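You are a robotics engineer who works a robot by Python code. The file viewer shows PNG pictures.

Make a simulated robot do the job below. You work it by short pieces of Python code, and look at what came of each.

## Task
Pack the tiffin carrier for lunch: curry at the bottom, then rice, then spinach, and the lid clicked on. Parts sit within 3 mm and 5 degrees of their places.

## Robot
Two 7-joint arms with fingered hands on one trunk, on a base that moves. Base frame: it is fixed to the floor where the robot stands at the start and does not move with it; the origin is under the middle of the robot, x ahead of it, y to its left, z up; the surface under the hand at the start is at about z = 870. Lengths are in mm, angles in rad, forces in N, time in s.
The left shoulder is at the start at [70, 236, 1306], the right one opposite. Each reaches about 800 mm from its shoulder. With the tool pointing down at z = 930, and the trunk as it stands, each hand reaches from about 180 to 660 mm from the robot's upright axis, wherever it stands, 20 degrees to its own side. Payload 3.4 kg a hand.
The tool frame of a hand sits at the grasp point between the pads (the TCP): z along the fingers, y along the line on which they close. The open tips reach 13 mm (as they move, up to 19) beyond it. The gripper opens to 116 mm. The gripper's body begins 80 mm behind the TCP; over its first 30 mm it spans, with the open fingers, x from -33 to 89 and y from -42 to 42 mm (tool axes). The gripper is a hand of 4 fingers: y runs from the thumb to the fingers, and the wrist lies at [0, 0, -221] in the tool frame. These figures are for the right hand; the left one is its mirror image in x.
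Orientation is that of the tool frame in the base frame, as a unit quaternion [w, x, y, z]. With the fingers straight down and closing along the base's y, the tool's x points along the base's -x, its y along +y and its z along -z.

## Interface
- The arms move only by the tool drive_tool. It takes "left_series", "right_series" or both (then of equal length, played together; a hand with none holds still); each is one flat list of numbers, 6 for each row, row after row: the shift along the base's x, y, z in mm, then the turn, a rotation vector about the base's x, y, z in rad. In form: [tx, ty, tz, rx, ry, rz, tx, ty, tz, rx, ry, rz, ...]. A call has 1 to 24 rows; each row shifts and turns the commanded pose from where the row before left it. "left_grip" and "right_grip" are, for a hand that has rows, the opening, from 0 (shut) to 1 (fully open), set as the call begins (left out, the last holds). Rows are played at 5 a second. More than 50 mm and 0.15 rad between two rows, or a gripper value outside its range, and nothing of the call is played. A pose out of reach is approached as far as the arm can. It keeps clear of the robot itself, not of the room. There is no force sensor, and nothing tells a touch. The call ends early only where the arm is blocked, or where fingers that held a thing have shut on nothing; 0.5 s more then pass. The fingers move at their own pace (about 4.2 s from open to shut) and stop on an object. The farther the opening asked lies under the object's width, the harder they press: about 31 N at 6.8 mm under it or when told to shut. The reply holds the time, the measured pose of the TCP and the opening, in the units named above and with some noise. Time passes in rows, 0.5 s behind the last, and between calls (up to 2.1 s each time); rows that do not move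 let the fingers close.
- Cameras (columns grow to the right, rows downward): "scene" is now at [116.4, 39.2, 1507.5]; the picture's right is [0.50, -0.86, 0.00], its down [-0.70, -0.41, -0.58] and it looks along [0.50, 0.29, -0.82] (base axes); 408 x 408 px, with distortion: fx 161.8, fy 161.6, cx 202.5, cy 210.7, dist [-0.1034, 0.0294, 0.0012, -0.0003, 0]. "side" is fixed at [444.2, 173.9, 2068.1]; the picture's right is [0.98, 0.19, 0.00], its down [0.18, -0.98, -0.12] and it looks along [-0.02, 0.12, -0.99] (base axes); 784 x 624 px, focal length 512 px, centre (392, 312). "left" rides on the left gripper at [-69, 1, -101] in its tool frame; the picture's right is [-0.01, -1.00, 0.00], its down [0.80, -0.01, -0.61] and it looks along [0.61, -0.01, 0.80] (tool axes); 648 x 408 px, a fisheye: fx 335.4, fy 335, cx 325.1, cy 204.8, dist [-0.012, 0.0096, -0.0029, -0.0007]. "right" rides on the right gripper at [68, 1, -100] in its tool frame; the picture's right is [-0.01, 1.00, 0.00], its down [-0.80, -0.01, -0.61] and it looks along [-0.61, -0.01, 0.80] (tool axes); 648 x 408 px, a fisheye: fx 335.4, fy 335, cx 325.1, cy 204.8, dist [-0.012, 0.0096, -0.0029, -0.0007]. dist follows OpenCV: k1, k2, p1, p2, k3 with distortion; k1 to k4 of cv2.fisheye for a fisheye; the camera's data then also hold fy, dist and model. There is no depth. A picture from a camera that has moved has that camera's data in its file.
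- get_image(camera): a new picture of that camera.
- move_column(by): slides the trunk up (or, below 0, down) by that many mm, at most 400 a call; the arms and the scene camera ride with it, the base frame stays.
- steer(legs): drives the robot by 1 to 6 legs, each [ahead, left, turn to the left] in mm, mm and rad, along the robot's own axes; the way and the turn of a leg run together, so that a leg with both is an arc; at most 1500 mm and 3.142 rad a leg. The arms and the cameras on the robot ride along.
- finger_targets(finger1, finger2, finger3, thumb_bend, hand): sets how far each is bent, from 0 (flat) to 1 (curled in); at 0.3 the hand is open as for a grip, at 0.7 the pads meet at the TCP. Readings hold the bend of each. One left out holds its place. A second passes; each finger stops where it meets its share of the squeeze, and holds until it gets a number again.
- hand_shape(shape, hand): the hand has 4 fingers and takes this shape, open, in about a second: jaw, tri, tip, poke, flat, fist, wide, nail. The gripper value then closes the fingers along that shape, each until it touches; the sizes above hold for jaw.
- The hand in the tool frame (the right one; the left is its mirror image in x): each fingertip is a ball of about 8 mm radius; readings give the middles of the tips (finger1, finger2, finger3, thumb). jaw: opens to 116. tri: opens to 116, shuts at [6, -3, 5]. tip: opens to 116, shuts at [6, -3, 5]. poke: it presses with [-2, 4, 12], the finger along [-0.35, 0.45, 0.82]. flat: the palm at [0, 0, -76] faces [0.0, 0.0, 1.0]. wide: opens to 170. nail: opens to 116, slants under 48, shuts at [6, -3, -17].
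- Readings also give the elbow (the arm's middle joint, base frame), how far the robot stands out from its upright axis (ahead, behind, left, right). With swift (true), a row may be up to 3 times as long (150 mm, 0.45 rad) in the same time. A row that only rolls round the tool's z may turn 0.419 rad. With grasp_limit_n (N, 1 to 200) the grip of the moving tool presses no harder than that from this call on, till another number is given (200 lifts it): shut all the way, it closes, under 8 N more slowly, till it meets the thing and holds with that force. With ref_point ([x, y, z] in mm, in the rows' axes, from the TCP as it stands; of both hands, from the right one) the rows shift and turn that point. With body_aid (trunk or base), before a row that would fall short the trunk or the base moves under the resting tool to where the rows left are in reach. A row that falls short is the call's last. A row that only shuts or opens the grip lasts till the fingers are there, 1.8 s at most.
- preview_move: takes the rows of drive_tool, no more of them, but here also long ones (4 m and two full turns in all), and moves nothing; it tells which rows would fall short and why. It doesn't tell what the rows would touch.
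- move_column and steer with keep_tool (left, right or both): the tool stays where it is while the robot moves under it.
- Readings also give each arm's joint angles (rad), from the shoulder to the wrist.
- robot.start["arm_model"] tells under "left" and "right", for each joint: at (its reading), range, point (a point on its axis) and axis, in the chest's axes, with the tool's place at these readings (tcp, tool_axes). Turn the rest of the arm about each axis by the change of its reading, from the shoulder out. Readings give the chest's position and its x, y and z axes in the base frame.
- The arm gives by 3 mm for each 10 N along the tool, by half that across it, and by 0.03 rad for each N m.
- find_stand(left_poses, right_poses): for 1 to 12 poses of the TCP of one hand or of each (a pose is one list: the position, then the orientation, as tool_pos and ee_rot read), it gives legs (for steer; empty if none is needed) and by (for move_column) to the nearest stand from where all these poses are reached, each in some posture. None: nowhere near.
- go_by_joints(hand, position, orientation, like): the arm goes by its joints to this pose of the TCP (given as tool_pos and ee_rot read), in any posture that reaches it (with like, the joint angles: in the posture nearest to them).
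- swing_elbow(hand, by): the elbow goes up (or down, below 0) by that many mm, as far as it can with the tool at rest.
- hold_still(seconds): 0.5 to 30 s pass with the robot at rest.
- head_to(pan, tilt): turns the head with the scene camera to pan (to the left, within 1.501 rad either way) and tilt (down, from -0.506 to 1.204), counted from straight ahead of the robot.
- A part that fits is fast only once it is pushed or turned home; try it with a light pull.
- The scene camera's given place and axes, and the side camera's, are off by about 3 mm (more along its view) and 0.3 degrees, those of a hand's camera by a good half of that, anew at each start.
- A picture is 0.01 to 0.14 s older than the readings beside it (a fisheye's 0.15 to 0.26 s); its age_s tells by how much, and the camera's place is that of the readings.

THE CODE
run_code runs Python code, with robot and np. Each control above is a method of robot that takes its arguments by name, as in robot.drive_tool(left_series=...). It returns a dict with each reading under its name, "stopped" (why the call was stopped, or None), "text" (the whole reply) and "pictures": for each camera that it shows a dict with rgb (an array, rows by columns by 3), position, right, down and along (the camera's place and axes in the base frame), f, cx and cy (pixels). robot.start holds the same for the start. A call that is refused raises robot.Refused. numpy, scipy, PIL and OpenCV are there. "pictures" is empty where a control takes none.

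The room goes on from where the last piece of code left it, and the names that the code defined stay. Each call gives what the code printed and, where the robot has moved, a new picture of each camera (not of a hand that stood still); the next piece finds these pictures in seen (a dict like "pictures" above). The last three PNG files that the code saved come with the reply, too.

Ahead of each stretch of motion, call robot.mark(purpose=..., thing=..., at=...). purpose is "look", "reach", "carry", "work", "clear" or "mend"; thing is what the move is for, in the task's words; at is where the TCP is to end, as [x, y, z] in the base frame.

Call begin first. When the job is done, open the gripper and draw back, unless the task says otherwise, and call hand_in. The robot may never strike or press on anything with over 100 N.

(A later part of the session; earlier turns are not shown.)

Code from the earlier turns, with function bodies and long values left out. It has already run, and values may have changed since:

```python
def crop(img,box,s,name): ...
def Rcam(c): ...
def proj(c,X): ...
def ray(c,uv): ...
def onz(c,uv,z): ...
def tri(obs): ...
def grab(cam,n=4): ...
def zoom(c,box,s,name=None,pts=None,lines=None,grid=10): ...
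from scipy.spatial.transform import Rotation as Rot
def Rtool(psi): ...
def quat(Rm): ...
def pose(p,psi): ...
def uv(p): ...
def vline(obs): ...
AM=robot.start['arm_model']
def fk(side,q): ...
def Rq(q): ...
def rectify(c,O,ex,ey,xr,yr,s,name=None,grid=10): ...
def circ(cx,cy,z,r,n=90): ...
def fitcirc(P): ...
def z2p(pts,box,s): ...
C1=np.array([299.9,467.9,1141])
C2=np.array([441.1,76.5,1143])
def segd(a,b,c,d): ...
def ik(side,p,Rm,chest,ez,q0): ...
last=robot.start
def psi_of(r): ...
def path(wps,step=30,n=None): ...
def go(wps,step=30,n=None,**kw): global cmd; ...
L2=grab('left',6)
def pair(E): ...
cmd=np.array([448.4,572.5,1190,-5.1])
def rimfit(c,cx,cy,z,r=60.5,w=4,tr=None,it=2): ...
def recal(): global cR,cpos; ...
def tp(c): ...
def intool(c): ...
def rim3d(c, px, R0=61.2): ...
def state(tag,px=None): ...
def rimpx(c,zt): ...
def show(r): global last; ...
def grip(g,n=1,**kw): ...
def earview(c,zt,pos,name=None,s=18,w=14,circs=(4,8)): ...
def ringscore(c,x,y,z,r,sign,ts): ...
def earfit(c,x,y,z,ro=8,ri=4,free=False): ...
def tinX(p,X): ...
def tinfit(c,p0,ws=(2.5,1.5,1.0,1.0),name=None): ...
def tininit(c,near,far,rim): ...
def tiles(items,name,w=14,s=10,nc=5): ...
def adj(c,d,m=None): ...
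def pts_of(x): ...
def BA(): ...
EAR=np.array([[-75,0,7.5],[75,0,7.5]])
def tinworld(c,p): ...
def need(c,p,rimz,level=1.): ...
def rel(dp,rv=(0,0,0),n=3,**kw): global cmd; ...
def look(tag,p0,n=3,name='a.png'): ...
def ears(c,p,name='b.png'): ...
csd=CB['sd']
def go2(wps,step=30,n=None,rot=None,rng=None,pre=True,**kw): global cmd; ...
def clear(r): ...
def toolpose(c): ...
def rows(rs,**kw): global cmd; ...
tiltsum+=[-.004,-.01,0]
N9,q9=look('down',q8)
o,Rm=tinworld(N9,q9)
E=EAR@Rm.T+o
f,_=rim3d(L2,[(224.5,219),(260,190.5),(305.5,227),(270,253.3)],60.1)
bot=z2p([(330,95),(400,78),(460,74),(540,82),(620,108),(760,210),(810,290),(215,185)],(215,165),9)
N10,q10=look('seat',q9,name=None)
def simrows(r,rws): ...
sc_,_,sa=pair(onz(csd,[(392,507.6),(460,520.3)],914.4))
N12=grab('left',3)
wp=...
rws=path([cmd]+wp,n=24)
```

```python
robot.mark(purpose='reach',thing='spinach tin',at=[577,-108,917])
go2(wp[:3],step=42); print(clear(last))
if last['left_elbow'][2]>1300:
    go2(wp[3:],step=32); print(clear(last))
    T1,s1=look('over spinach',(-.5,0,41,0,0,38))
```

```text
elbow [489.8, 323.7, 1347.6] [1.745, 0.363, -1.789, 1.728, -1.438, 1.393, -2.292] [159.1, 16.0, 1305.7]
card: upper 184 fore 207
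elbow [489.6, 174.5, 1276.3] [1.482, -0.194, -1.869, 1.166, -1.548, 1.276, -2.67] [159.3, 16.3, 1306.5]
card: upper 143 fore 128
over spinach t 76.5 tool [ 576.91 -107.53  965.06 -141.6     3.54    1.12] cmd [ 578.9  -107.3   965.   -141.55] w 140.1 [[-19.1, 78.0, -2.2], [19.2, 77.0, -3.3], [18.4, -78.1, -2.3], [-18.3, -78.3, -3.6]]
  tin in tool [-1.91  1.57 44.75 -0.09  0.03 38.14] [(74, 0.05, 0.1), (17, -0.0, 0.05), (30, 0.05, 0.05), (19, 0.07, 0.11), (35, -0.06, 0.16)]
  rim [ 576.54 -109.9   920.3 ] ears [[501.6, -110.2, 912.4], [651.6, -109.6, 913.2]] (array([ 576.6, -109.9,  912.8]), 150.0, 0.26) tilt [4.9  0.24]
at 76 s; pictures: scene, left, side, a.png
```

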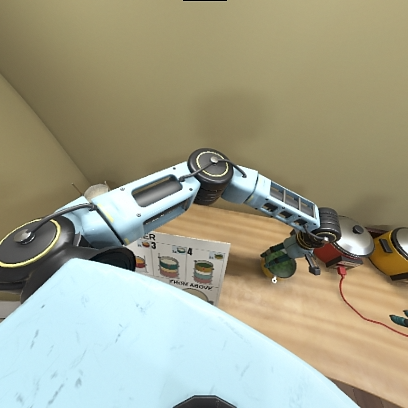

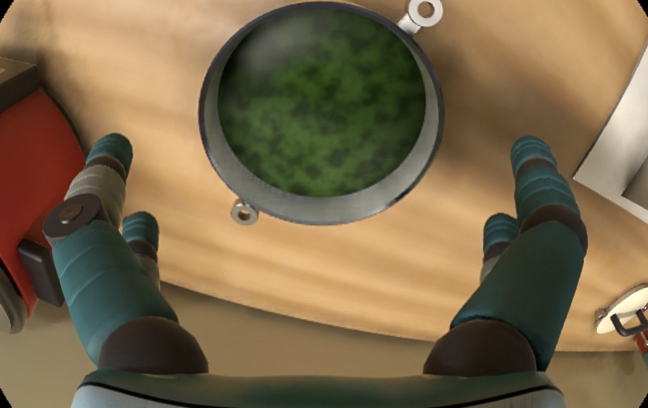

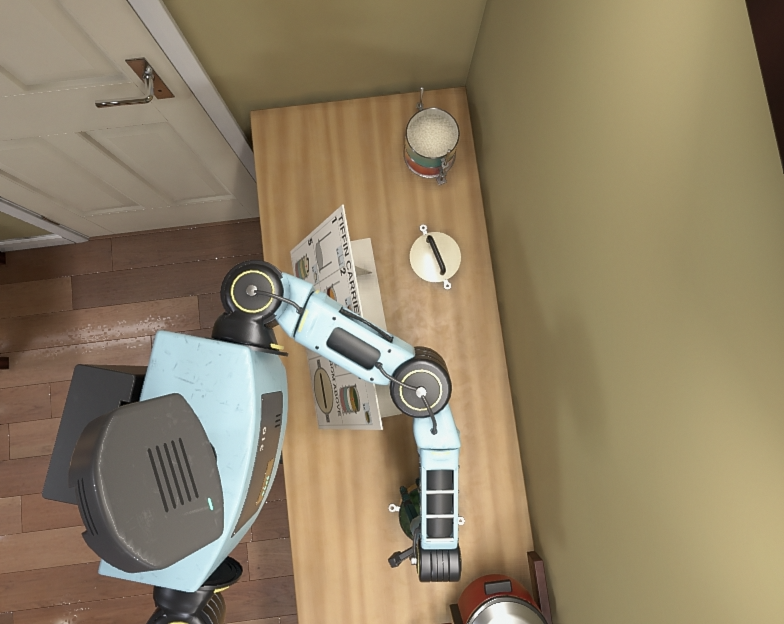

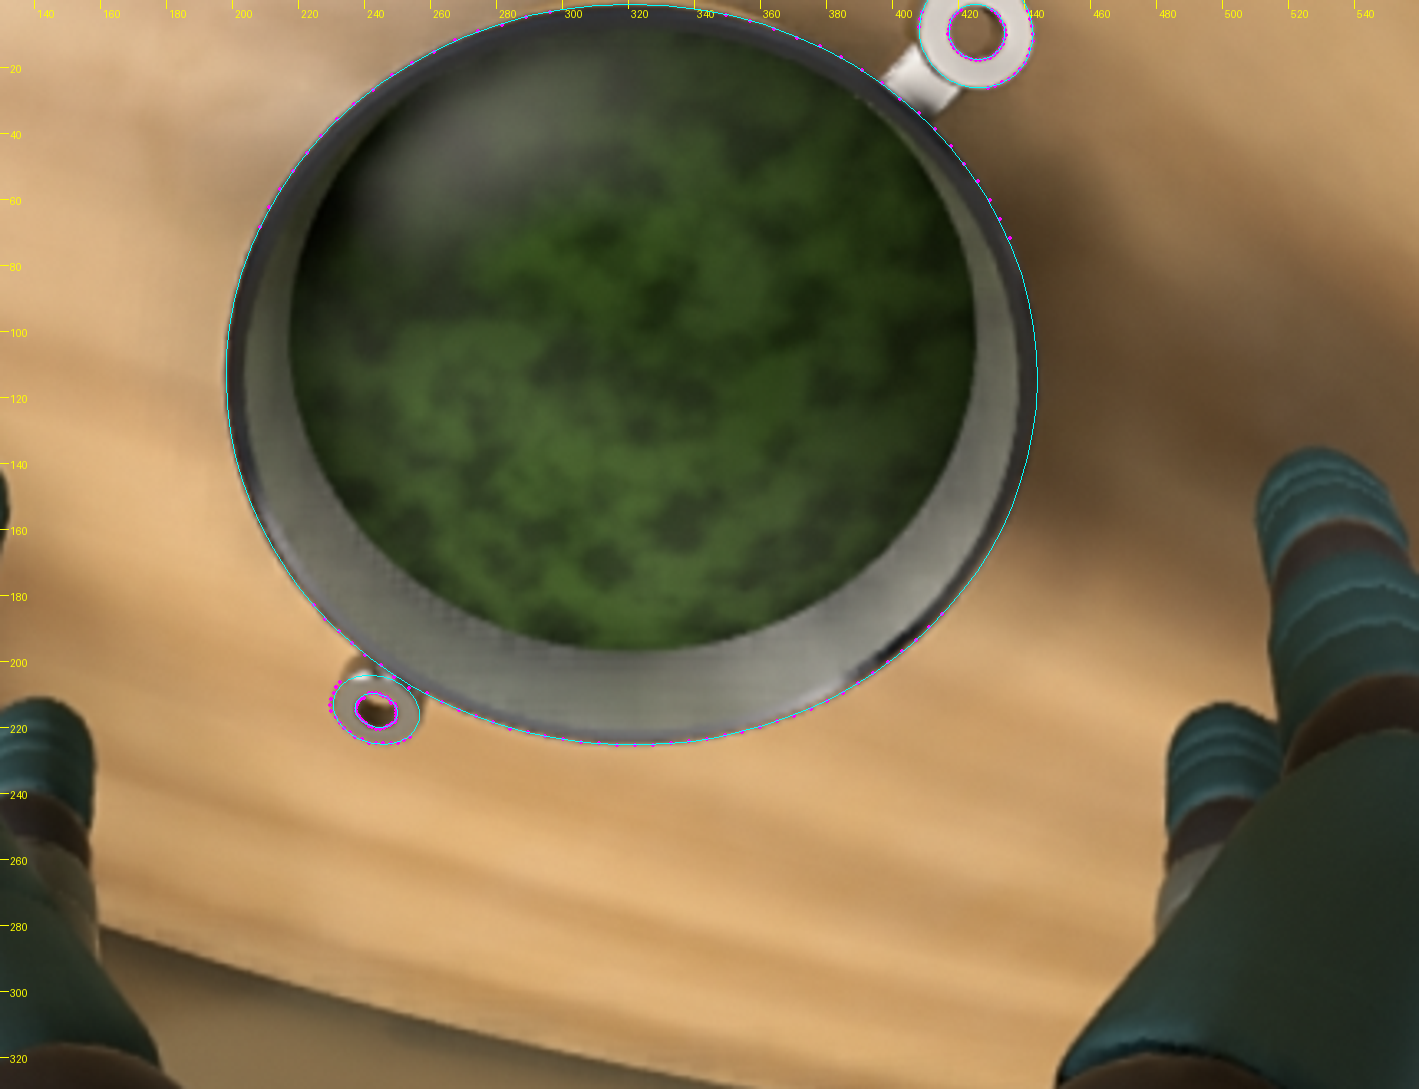

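```python
T1,s1=look('over spinach',s1,name=None)
_,Rm=toolpose(T1); dp=Rm@(s1[:3]-[-.4,1.1,-5.5]); print(dp,simrows(last,[np.r_[dp/4,0,0,0]]*4)[-1])
rel(dp,n=4); print(clear(last)); T2,s2=look('down',(-.4,1.1,-6,0,0,38),name=None)
dz=-(s2[2]+6); dz=dz if abs(dz)>1.2 else 0; print(dz)
rows([[0,0,dz,0,0,0]]+[[0]*6]*7,left_grip=0.0); T3,s3=look('closed',(-.4,1.1,-4,0,0,38),name=None)
robot.mark(purpose='carry',thing='spinach tin',at=[439,717,1022])
rel((0,0,12),n=4); T4,s4=look('lifted',s3)
```

```text
over spinach t 76.5 tool [ 576.91 -107.53  965.06 -141.6     3.54    1.12] cmd [ 578.9  -107.3   965.   -141.55] w 140.1 [[-19.1, 78.0, -2.2], [19.2, 77.0, -3.3], [18.4, -78.1, -2.3], [-18.3, -78.3, -3.6]]
  tin in tool [-1.91  1.57 44.75 -0.07  0.03 38.13] [(74, 0.05, 0.1), (17, -0.05, 0.05), (30, 0.05, 0.05), (19, 0.04, 0.13), (35, -0.09, 0.16)]
  rim [ 576.55 -109.9   920.31] ears [[501.6, -110.2, 912.5], [651.6, -109.5, 913.2]] (array([ 576.6, -109.9,  912.8]), 150.0, 0.27) tilt [4.73 0.58]
[ -0.71  -1.25 -50.25] [   1.38   -0.24   -1.93    1.05   -1.59    1.2    -2.71 1247.89  118.69
   97.54]
card: upper 118 fore 97
down t 77.7 tool [ 576.38 -108.92  913.52 -141.61    5.11    0.41] cmd [ 578.19 -108.55  914.75 -141.55] w 140.1 [[-19.1, 78.0, -2.2], [19.2, 77.0, -3.3], [18.4, -78.1, -2.3], [-18.3, -78.3, -3.6]]
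  tin in tool [-0.41  0.56 -7.35 -0.34 -0.1  38.11] [(76, 0.05, 0.1), (33, -0.05, 0.06), (36, 0.05, 0.05), (19, -0.07, 0.14), (36, -0.05, 0.14)]
  rim [ 576.36 -109.62  920.86] ears [[501.4, -110.0, 912.8], [651.4, -109.3, 913.9]] (array([ 576.4, -109.7,  913.4]), 150.0, 0.27) tilt [ 7.43 -5.34]
1.3462576776003017
closed t 79.7 tool [ 575.65 -109.52  916.6  -141.59    5.1     0.14] cmd [ 578.19 -108.55  916.09 -141.55] w 111.9 [[-19.0, 63.1, 5.2], [18.7, 64.3, 5.0], [19.0, -63.0, 4.3], [-20.0, -62.6, 5.0]]
  tin in tool [ 0.14  1.71 -4.57  0.07 -1.08 38.66] [(75, -0.01, 0.13), (33, 0.01, 0.04), (36, 0.1, 0.1), (19, -0.08, 0.31), (33, -0.13, 0.52)]
  rim [ 576.8  -110.77  921.18] ears [[501.7, -110.5, 914.4], [651.7, -111.2, 912.9]] (array([ 576.7, -110.9,  913.7]), 150.0, -0.25) tilt [-10.31 -10.62]
lifted t 81.1 tool [ 575.98 -108.95  927.82 -141.62    6.12   -0.86] cmd [ 578.19 -108.55  928.09 -141.55] w 111.8 [[-19.0, 63.1, 5.2], [19.0, 63.7, 4.9], [19.0, -63.0, 4.3], [-20.1, -61.9, 5.4]]
  tin in tool [ 0.2   1.72 -4.15  0.64 -1.06 38.67] [(76, -0.01, 0.14), (33, -0.01, 0.02), (36, 0.05, 0.05), (18, 0.15, 0.29), (32, -0.29, 0.45)]
  rim [ 577.18 -110.17  931.97] ears [[502.1, -109.8, 925.6], [652.1, -110.6, 923.3]] (array([ 577.1, -110.2,  924.5]), 150.0, -0.29) tilt [-15.29  -3.68]
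at 81 s; pictures: scene, left, side, a.png
```

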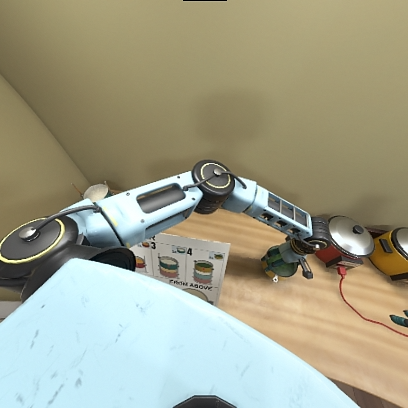

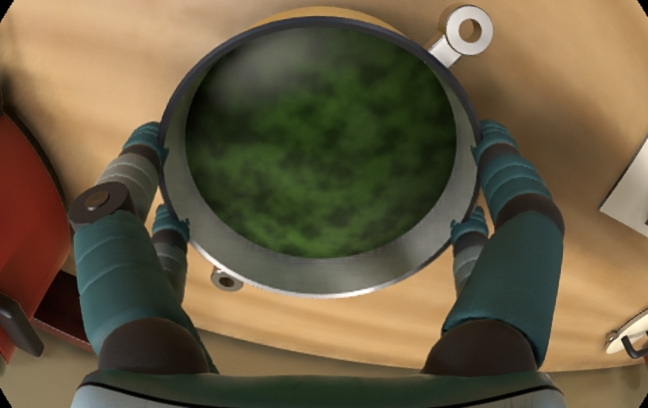

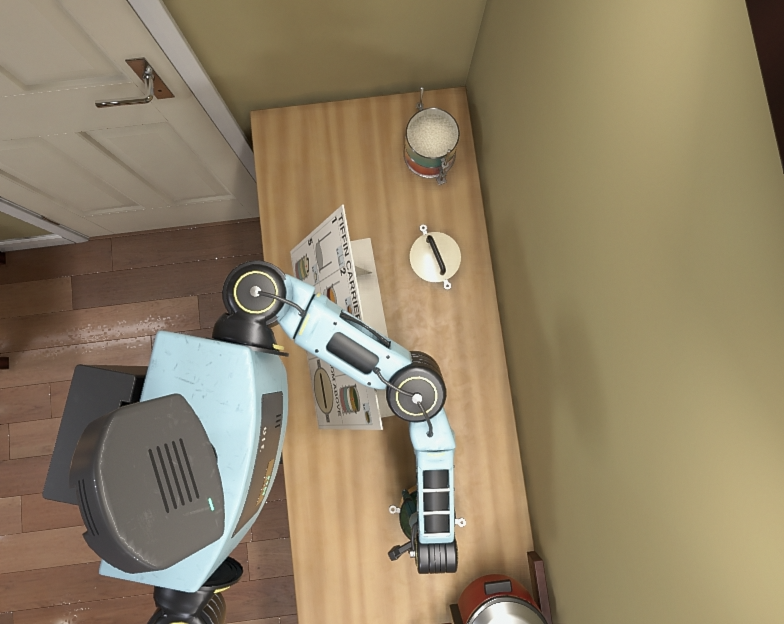

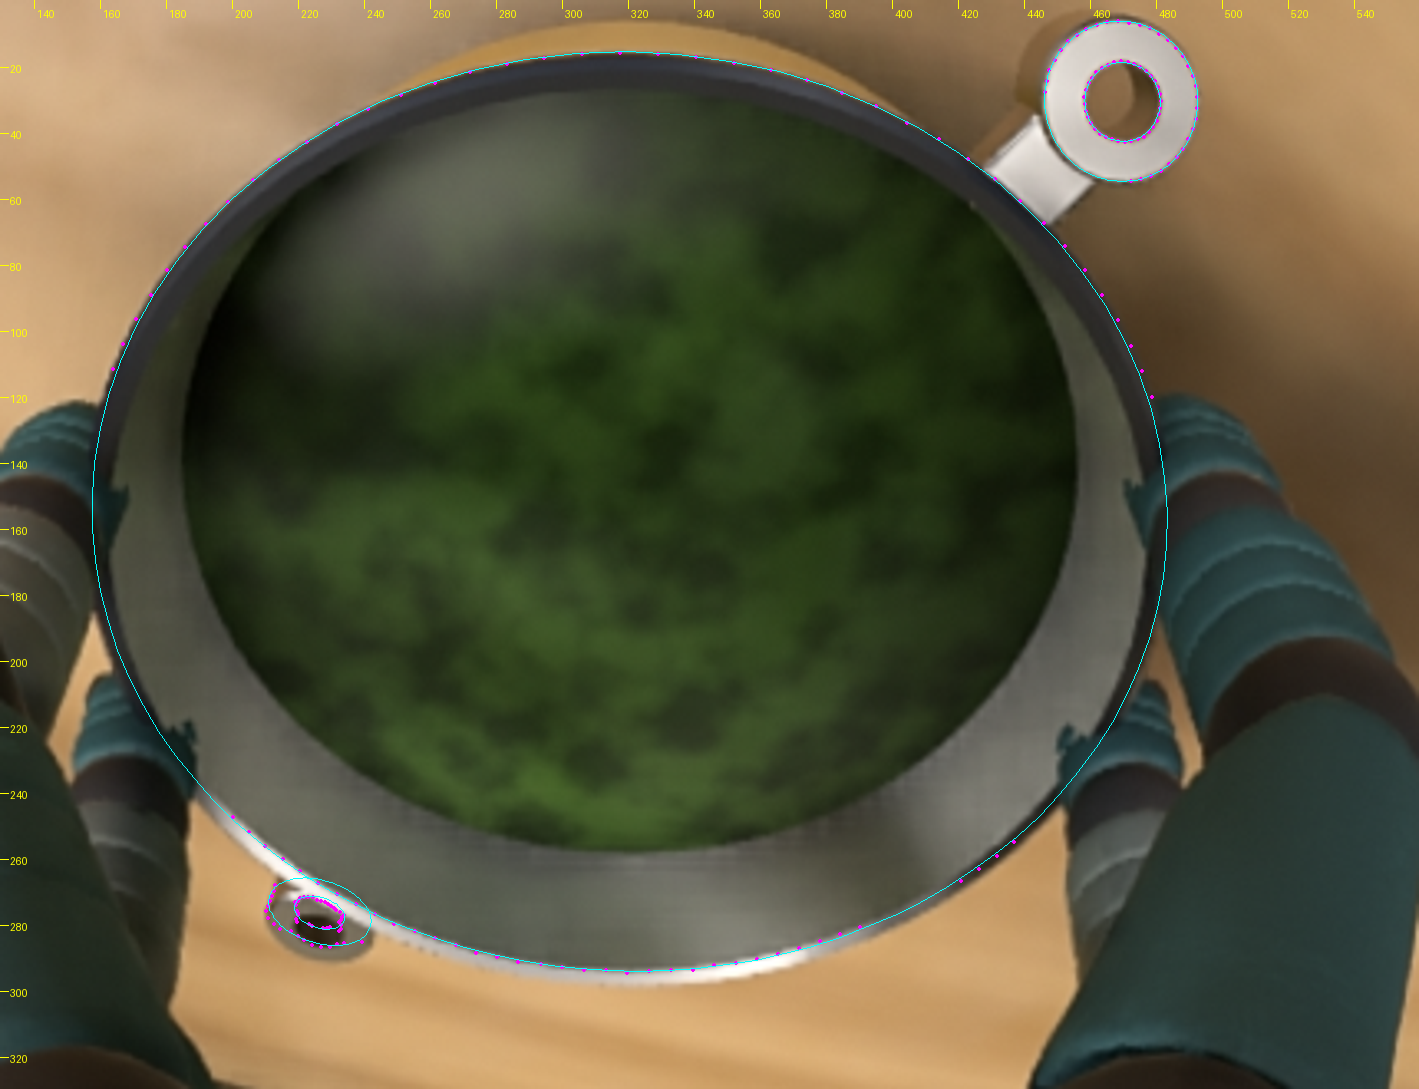

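```python
pi=tininit(T4,(470,30),(226.5,281.5),[(157.5,155),(320,15),(484,158),(325,298.5)]); s4,info=tinfit(T4,pi,ws=(1,1,1)); print(pi,s4,info)
wp=[(585,-85,962,-136),(603,40,985,-110),(580,210,992,-68),(548,320,997,-49)]
print(simrows(last,path([cmd]+wp,n=24))[3::4])
go2(wp,n=24); print(clear(last))
T5,s5=look('carry',s4)
```

```text
[ 0.17  1.11 -5.2   0.02  0.63 38.55] [ 0.27  1.55 -6.02 -0.18 -0.43 38.37] [(76, 0.05, 0.1), (33, -0.06, 0.06), (36, 0.05, 0.05), (19, -0.15, 0.17), (36, -0.05, 0.1)]
[[   1.51   -0.05   -1.88    1.32   -1.56    1.26   -2.5  1283.9   150.49
   138.65]
 [   1.59    0.24   -1.9     1.57   -1.56    1.25   -2.24 1302.64  162.74
   159.16]
 [   1.63    0.5    -1.94    1.77   -1.59    1.23   -1.98 1313.32  168.51
   169.28]
 [   1.68    0.77   -1.99    1.93   -1.63    1.23   -1.73 1318.9   171.75
   180.98]
 [   1.72    1.06   -2.04    2.05   -1.66    1.25   -1.62 1318.73  172.89
   180.86]
 [   1.76    1.3    -2.07    2.1    -1.7     1.28   -1.61 1312.71  170.36
   164.4 ]]
elbow [325.0, 508.5, 1310.2] [1.749, 1.295, -2.058, 2.107, -1.695, 1.281, -1.604] [159.0, 17.9, 1306.0]
card: upper 169 fore 163
carry t 87.5 tool [546.57 319.28 997.22 -49.    -2.06   3.96] cmd [548. 320. 997. -49.] w 111.8 [[-19.0, 63.1, 5.2], [19.0, 63.7, 4.9], [19.0, -63.0, 4.3], [-19.4, -62.3, 5.7]]
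  tin in tool [ 0.52  1.44 -5.83 -0.05 -0.98 38.75] [(78, 0.03, 0.09), (33, -0.05, 0.15), (36, 0.05, 0.05), (19, -0.02, 0.16), (36, -0.1, 0.12)]
  rim [ 547.33  320.59 1003.05] ears [[550.3, 245.6, 996.2], [544.5, 395.5, 994.9]] (array([547.4, 320.5, 995.6]), 150.0, 92.25) tilt [ 9.85 -8.46]
at 87 s; pictures: scene, left, side, a.png
```

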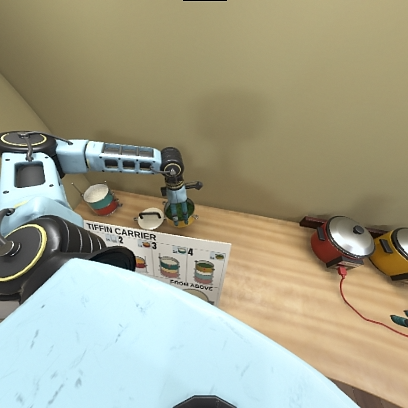

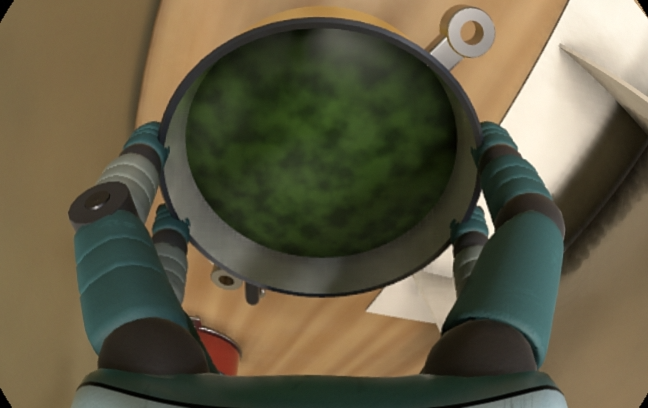

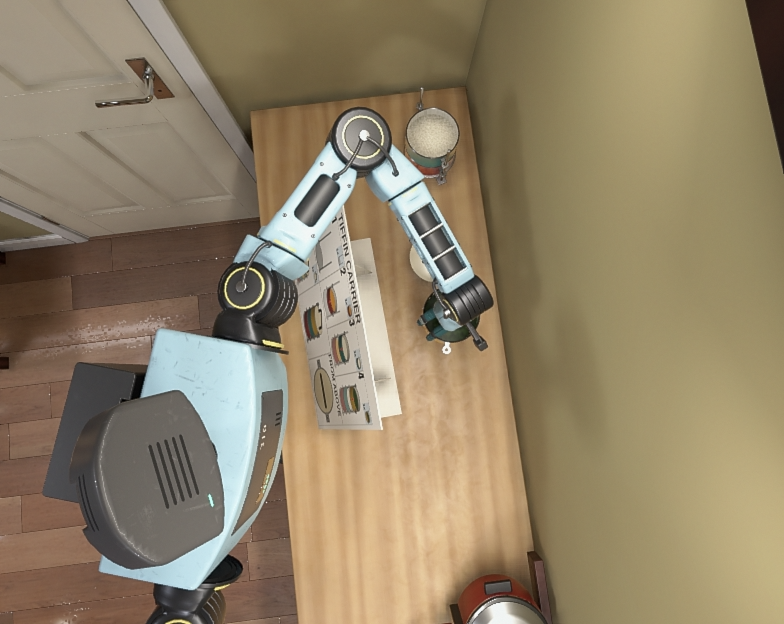

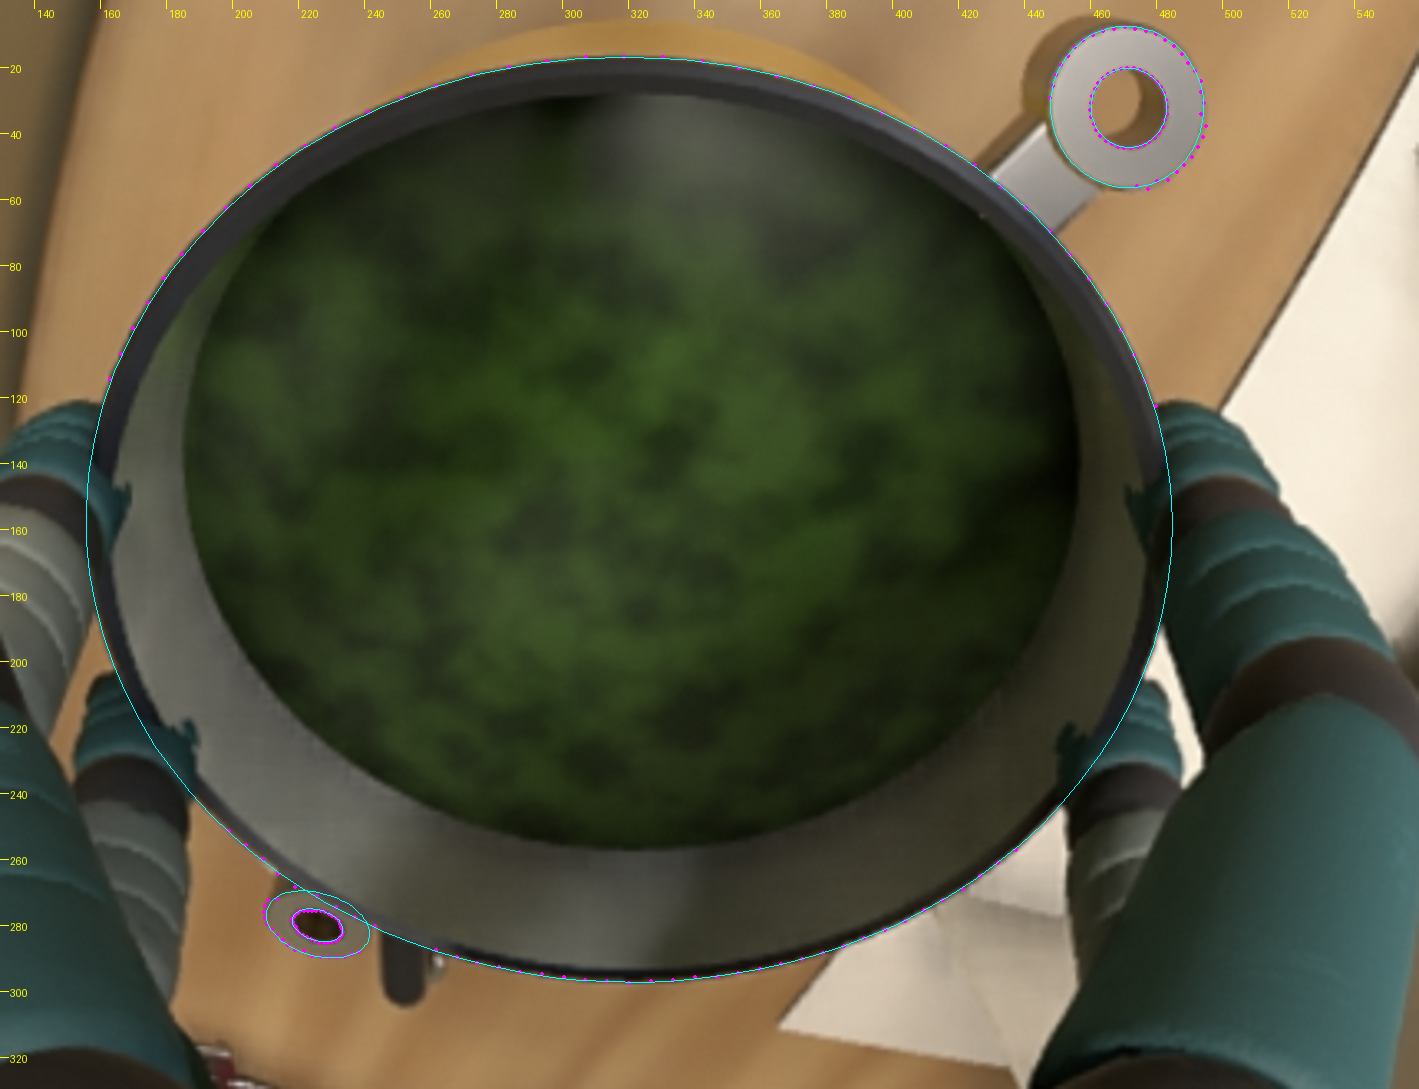

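```python
RANG=122.5; RC=np.array([439.3,719.2,1041.5])
dp,rv=need(T5,s5,1066); rv[0]+=.005
end=cmd+np.r_[dp,np.degrees(rv[2])]; print(end); end[:2]=(440.3,717.5)
tl=(Rot.from_rotvec(rv)*Rot.from_rotvec([0,0,-rv[2]])).as_rotvec(); print(end,np.degrees(tl))
go2([(520,420,1070,-39),(487,545,1102,-28),(446,695,1101,end[3]-.5),end+[1,-3,25,0],end],n=24,rot=tl,rng=(15,22)); tiltsum=tl.copy(); print(clear(last))
T6,s6=look('above',s5)
def rodview(c,p,name='b.png'):
    o,Rm=tinworld(c,p); E=EAR@Rm.T+o
    zoom(c,(380,0,510,65),11,name,grid=5,lines=[proj(c,[(E[0,0],E[0,1],z) for z in np.linspace(E[0,2],920,20)])],pts=proj(c,[(E[0,0],E[0,1],1041.5)])); return E
E=rodview(T6,s6); s=grab('side',8); zoom(s,(430,128,466,168),20,'c.png',pts=[(448.8,149.8)],grid=5)
```

```text
[ 440.66  718.42 1059.95  -18.75]
[ 440.3   717.5  1059.95  -18.75] [0.41 0.81 0.  ]
elbow [196.2, 529.4, 1286.4] [1.97, 1.794, -1.93, 1.213, -1.679, 1.574, -2.463] [158.3, 20.8, 1308.0]
card: upper 179 fore 182
above t 93.8 tool [ 441.35  716.15 1058.73  -18.89  -12.36    9.16] cmd [ 440.3   717.5  1059.95  -18.75] w 111.9 [[-19.0, 63.1, 5.2], [19.0, 63.7, 4.9], [19.0, -63.0, 4.3], [-17.9, -62.4, 4.9]]
  tin in tool [ 0.61  1.25 -5.3  -0.18  0.14 38.95] [(73, 0.0, 0.1), (33, -0.05, 0.05), (36, 0.05, 0.05), (19, -0.07, 0.11), (36, -0.05, 0.15)]
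  rim [ 441.24  717.48 1064.05] ears [[481.0, 654.1, 1055.2], [401.2, 781.1, 1057.9]] (array([ 441.1,  717.6, 1056.6]), 150.0, 122.15) tilt [-13.64  12.92]
at 94 s; pictures: scene, left, side, a.png, b.png, c.png
```

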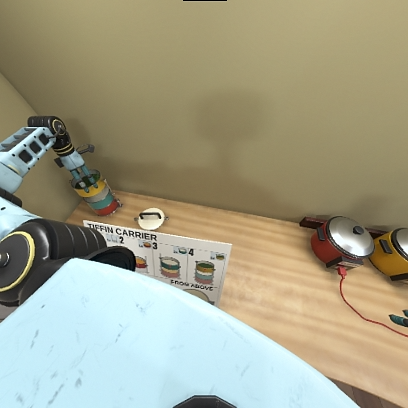

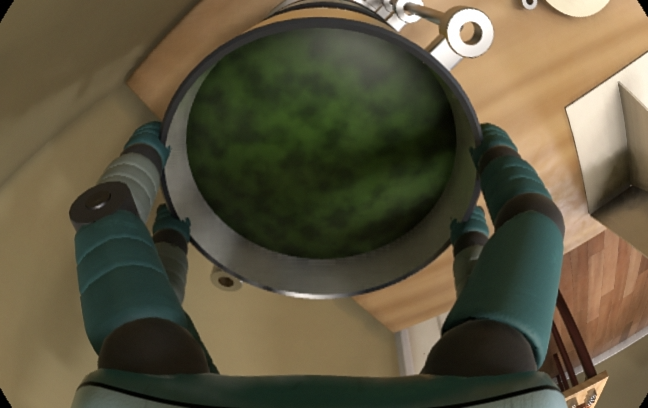

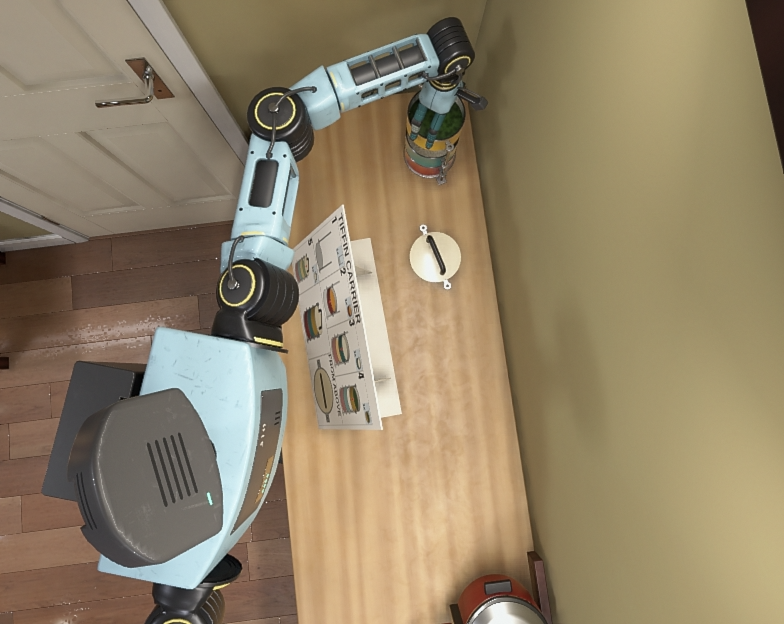

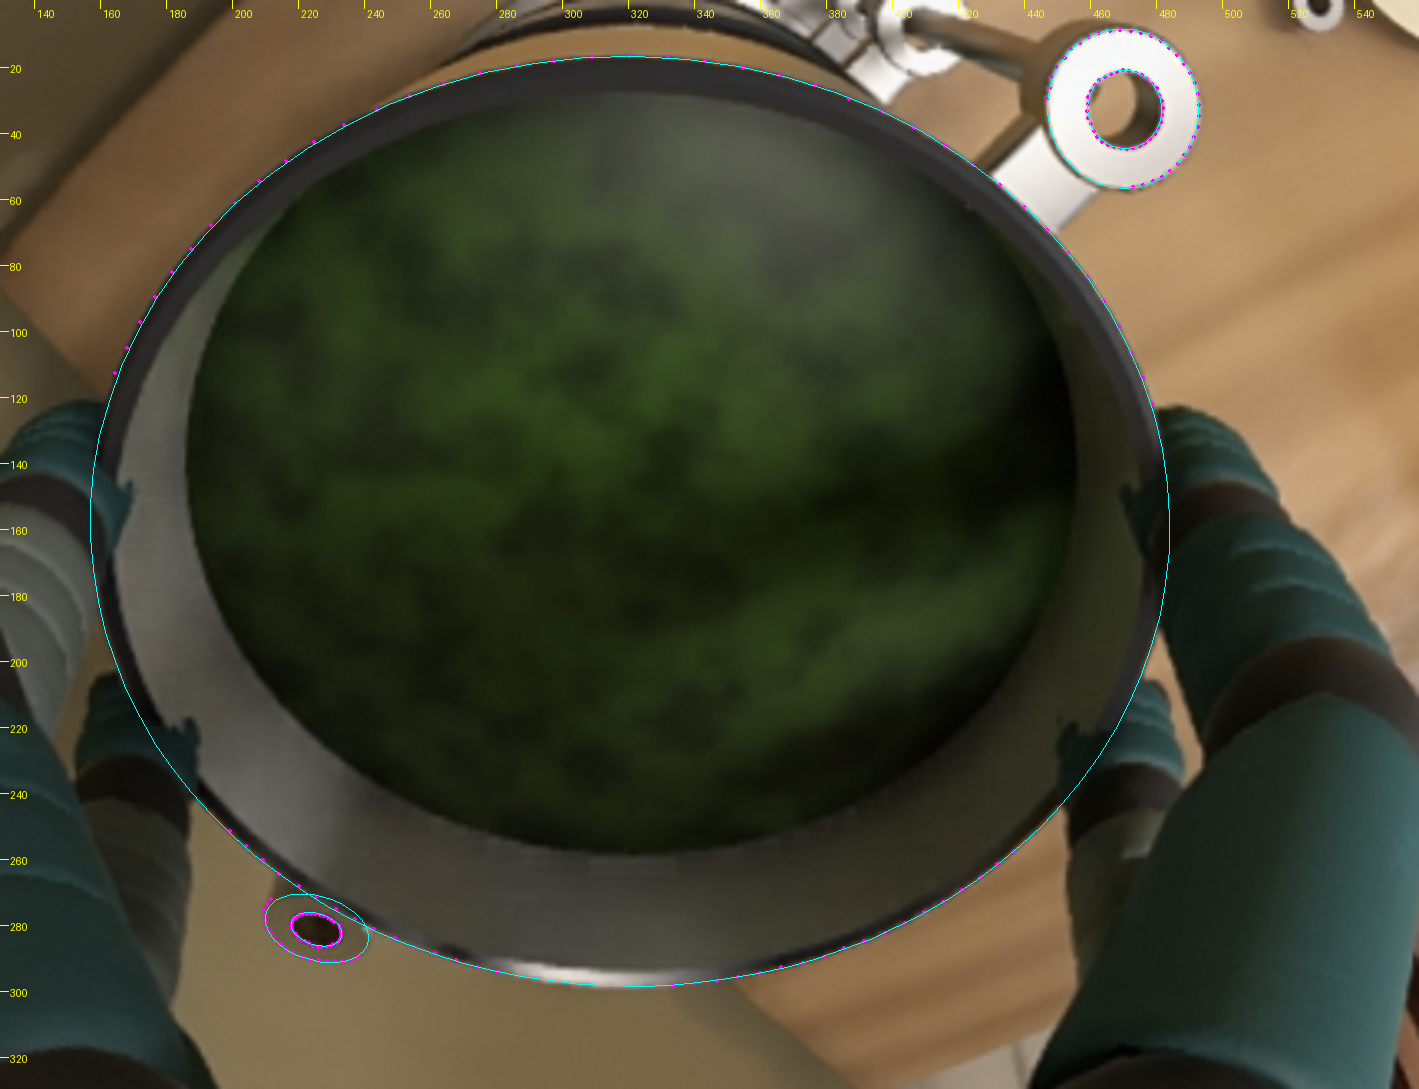

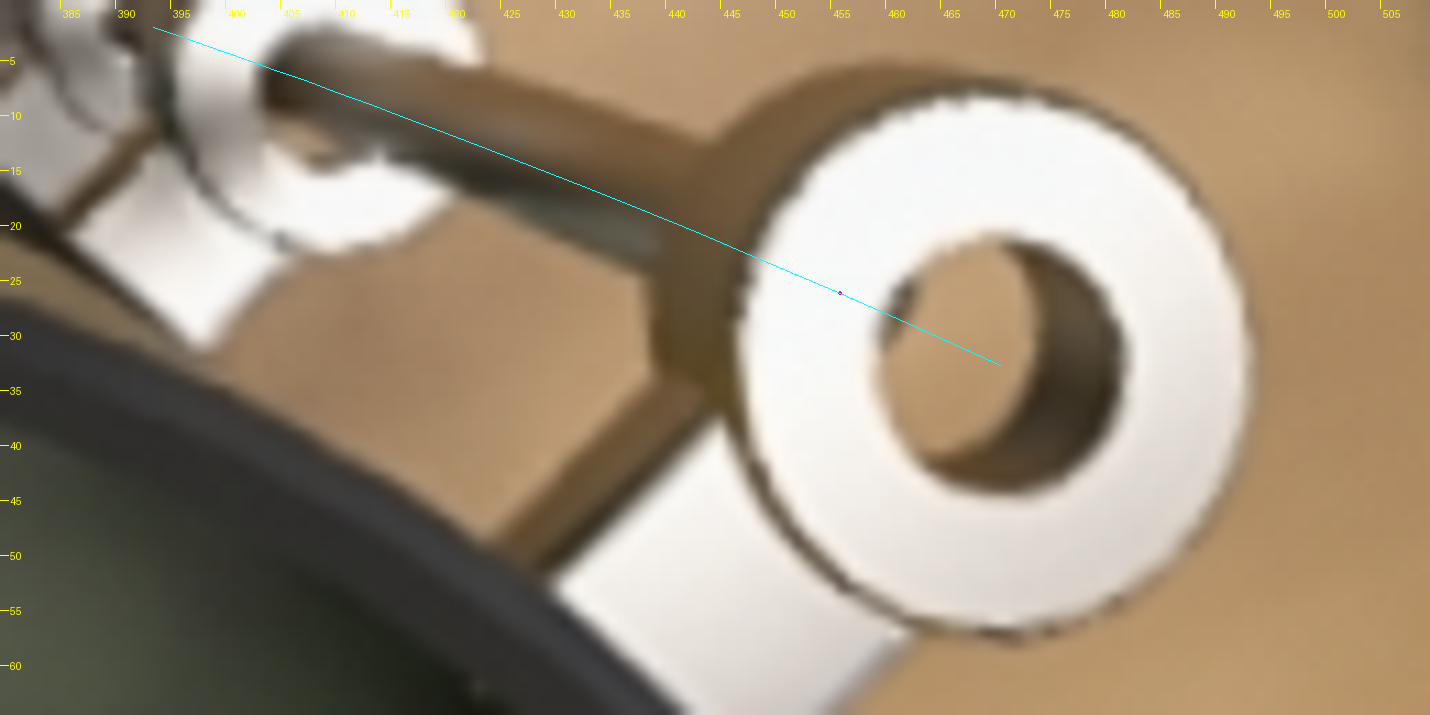

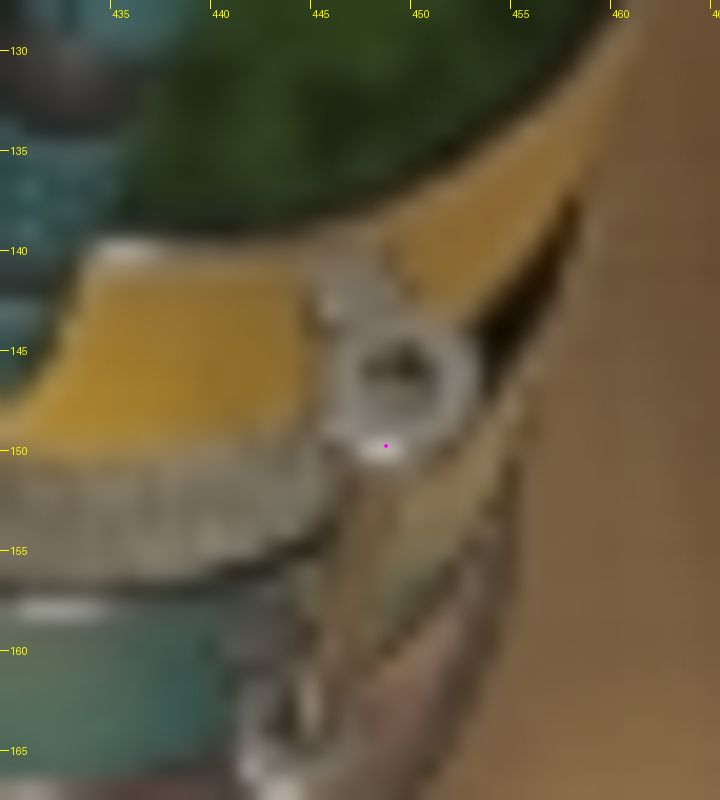

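```python
a=np.radians(.27)
rows([[.2,0,-2.5,-tl[0]*.6,-tl[1]*.6,a],[0,0,-5,-tl[0]*.4,-tl[1]*.4,0],[0,0,-5,0,0,0],[0,0,-3.5,0,0,0]]); tiltsum=np.zeros(3)
T7,s7=look('thread',s6); ears(T7,s7)
```

```text
thread t 95.3 tool [ 439.53  716.36 1044.23  -18.45   -2.92    5.34] cmd [ 440.5   717.5  1043.95  -18.48] w 111.9 [[-19.0, 63.1, 5.2], [19.0, 63.7, 4.9], [19.0, -63.0, 4.3], [-17.9, -62.4, 4.9]]
  tin in tool [ 0.6   1.24 -5.34 -0.33  0.24 38.99] [(73, 0.01, 0.05), (33, -0.04, 0.07), (36, 0.04, 0.06), (19, -0.04, 0.13), (36, -0.04, 0.11)]
  rim [ 439.37  717.71 1049.57] ears [[479.7, 654.6, 1041.1], [399.0, 781.0, 1043.0]] (array([ 439.3,  717.8, 1042.1]), 150.0, 122.56) tilt [-5.12 12.16]
at 95 s; pictures: scene, left, side, a.png, b.png
```

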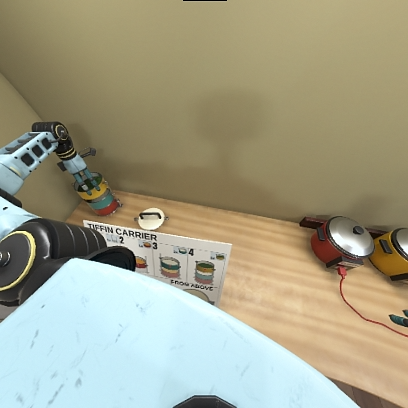

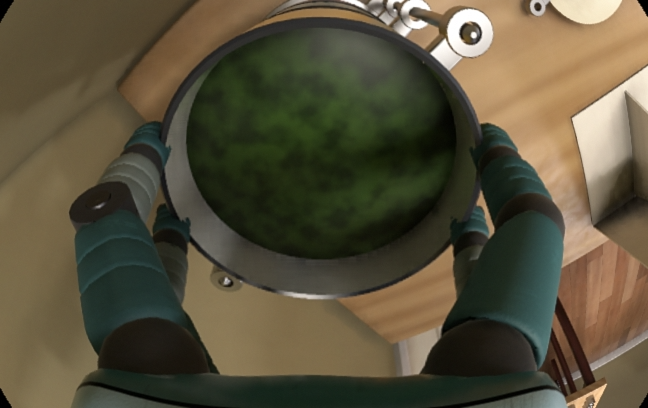

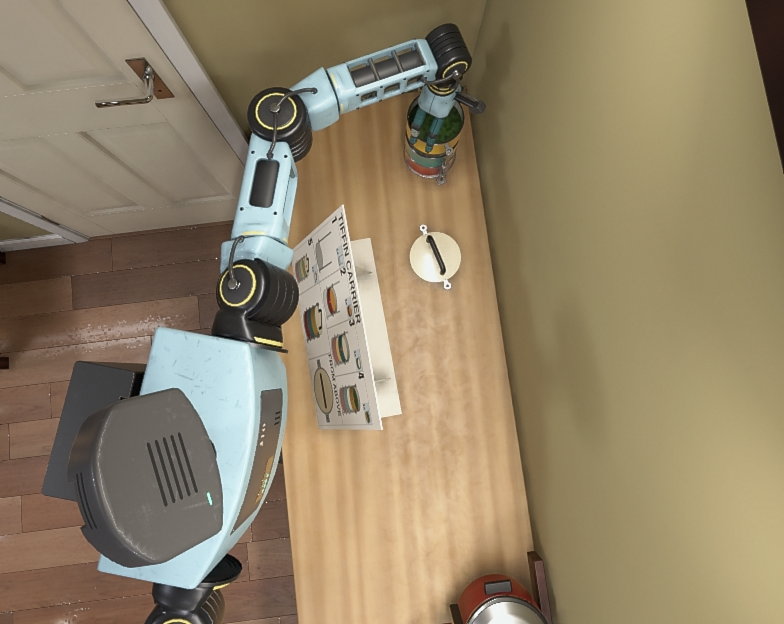

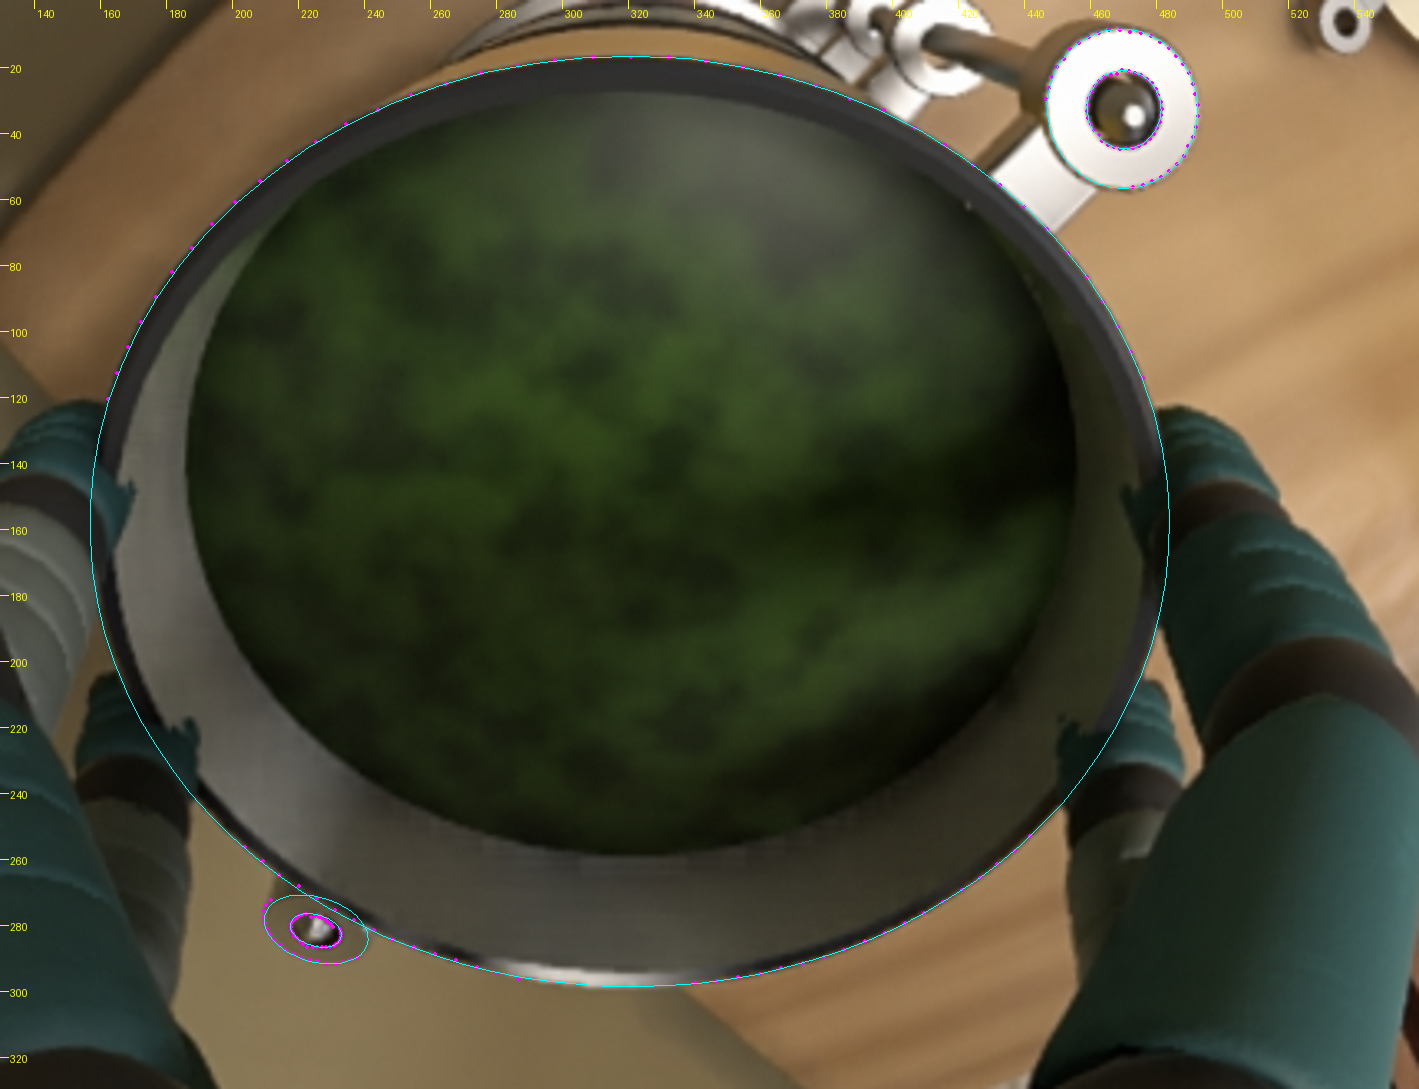

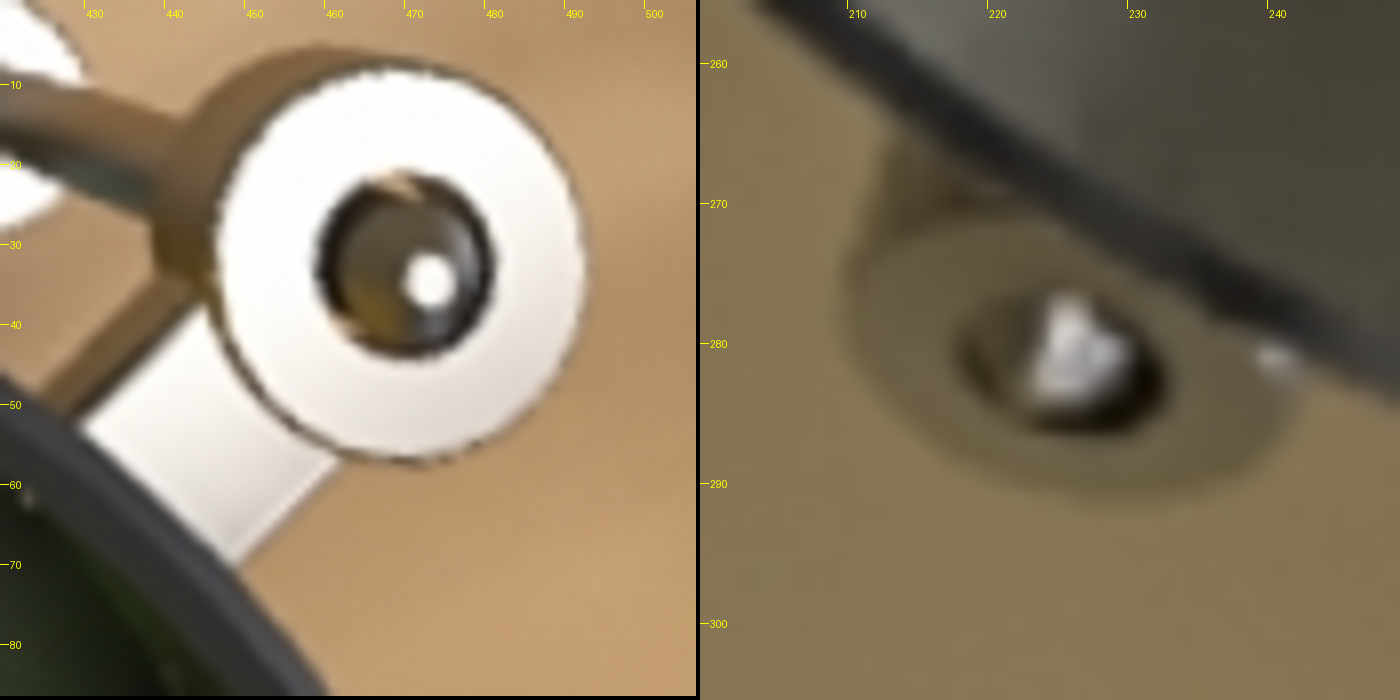

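```python
rel((0,0.2,-26.8),n=4); T8,s8_=look('seat',s7); ears(T8,s8_)
```

```text
seat t 96.7 tool [ 439.14  716.1  1019.68  -18.28   -1.21    3.62] cmd [ 440.5   717.7  1017.15  -18.48] w 111.9 [[-19.0, 63.1, 5.2], [19.0, 63.7, 4.9], [19.0, -63.0, 4.3], [-17.9, -62.4, 4.9]]
  tin in tool [ 0.58  1.27 -5.27 -0.09  0.14 39.01] [(75, -0.01, 0.06), (31, -0.05, 0.08), (36, -0.04, 0.06), (17, 0.18, 0.18), (35, -0.09, 0.34)]
  rim [ 438.99  717.46 1024.96] ears [[479.5, 654.4, 1017.0], [398.4, 780.6, 1018.0]] (array([ 439. ,  717.5, 1017.5]), 150.0, 122.71) tilt [-3.03  5.94]
at 97 s; pictures: scene, left, side, a.png, b.png
```

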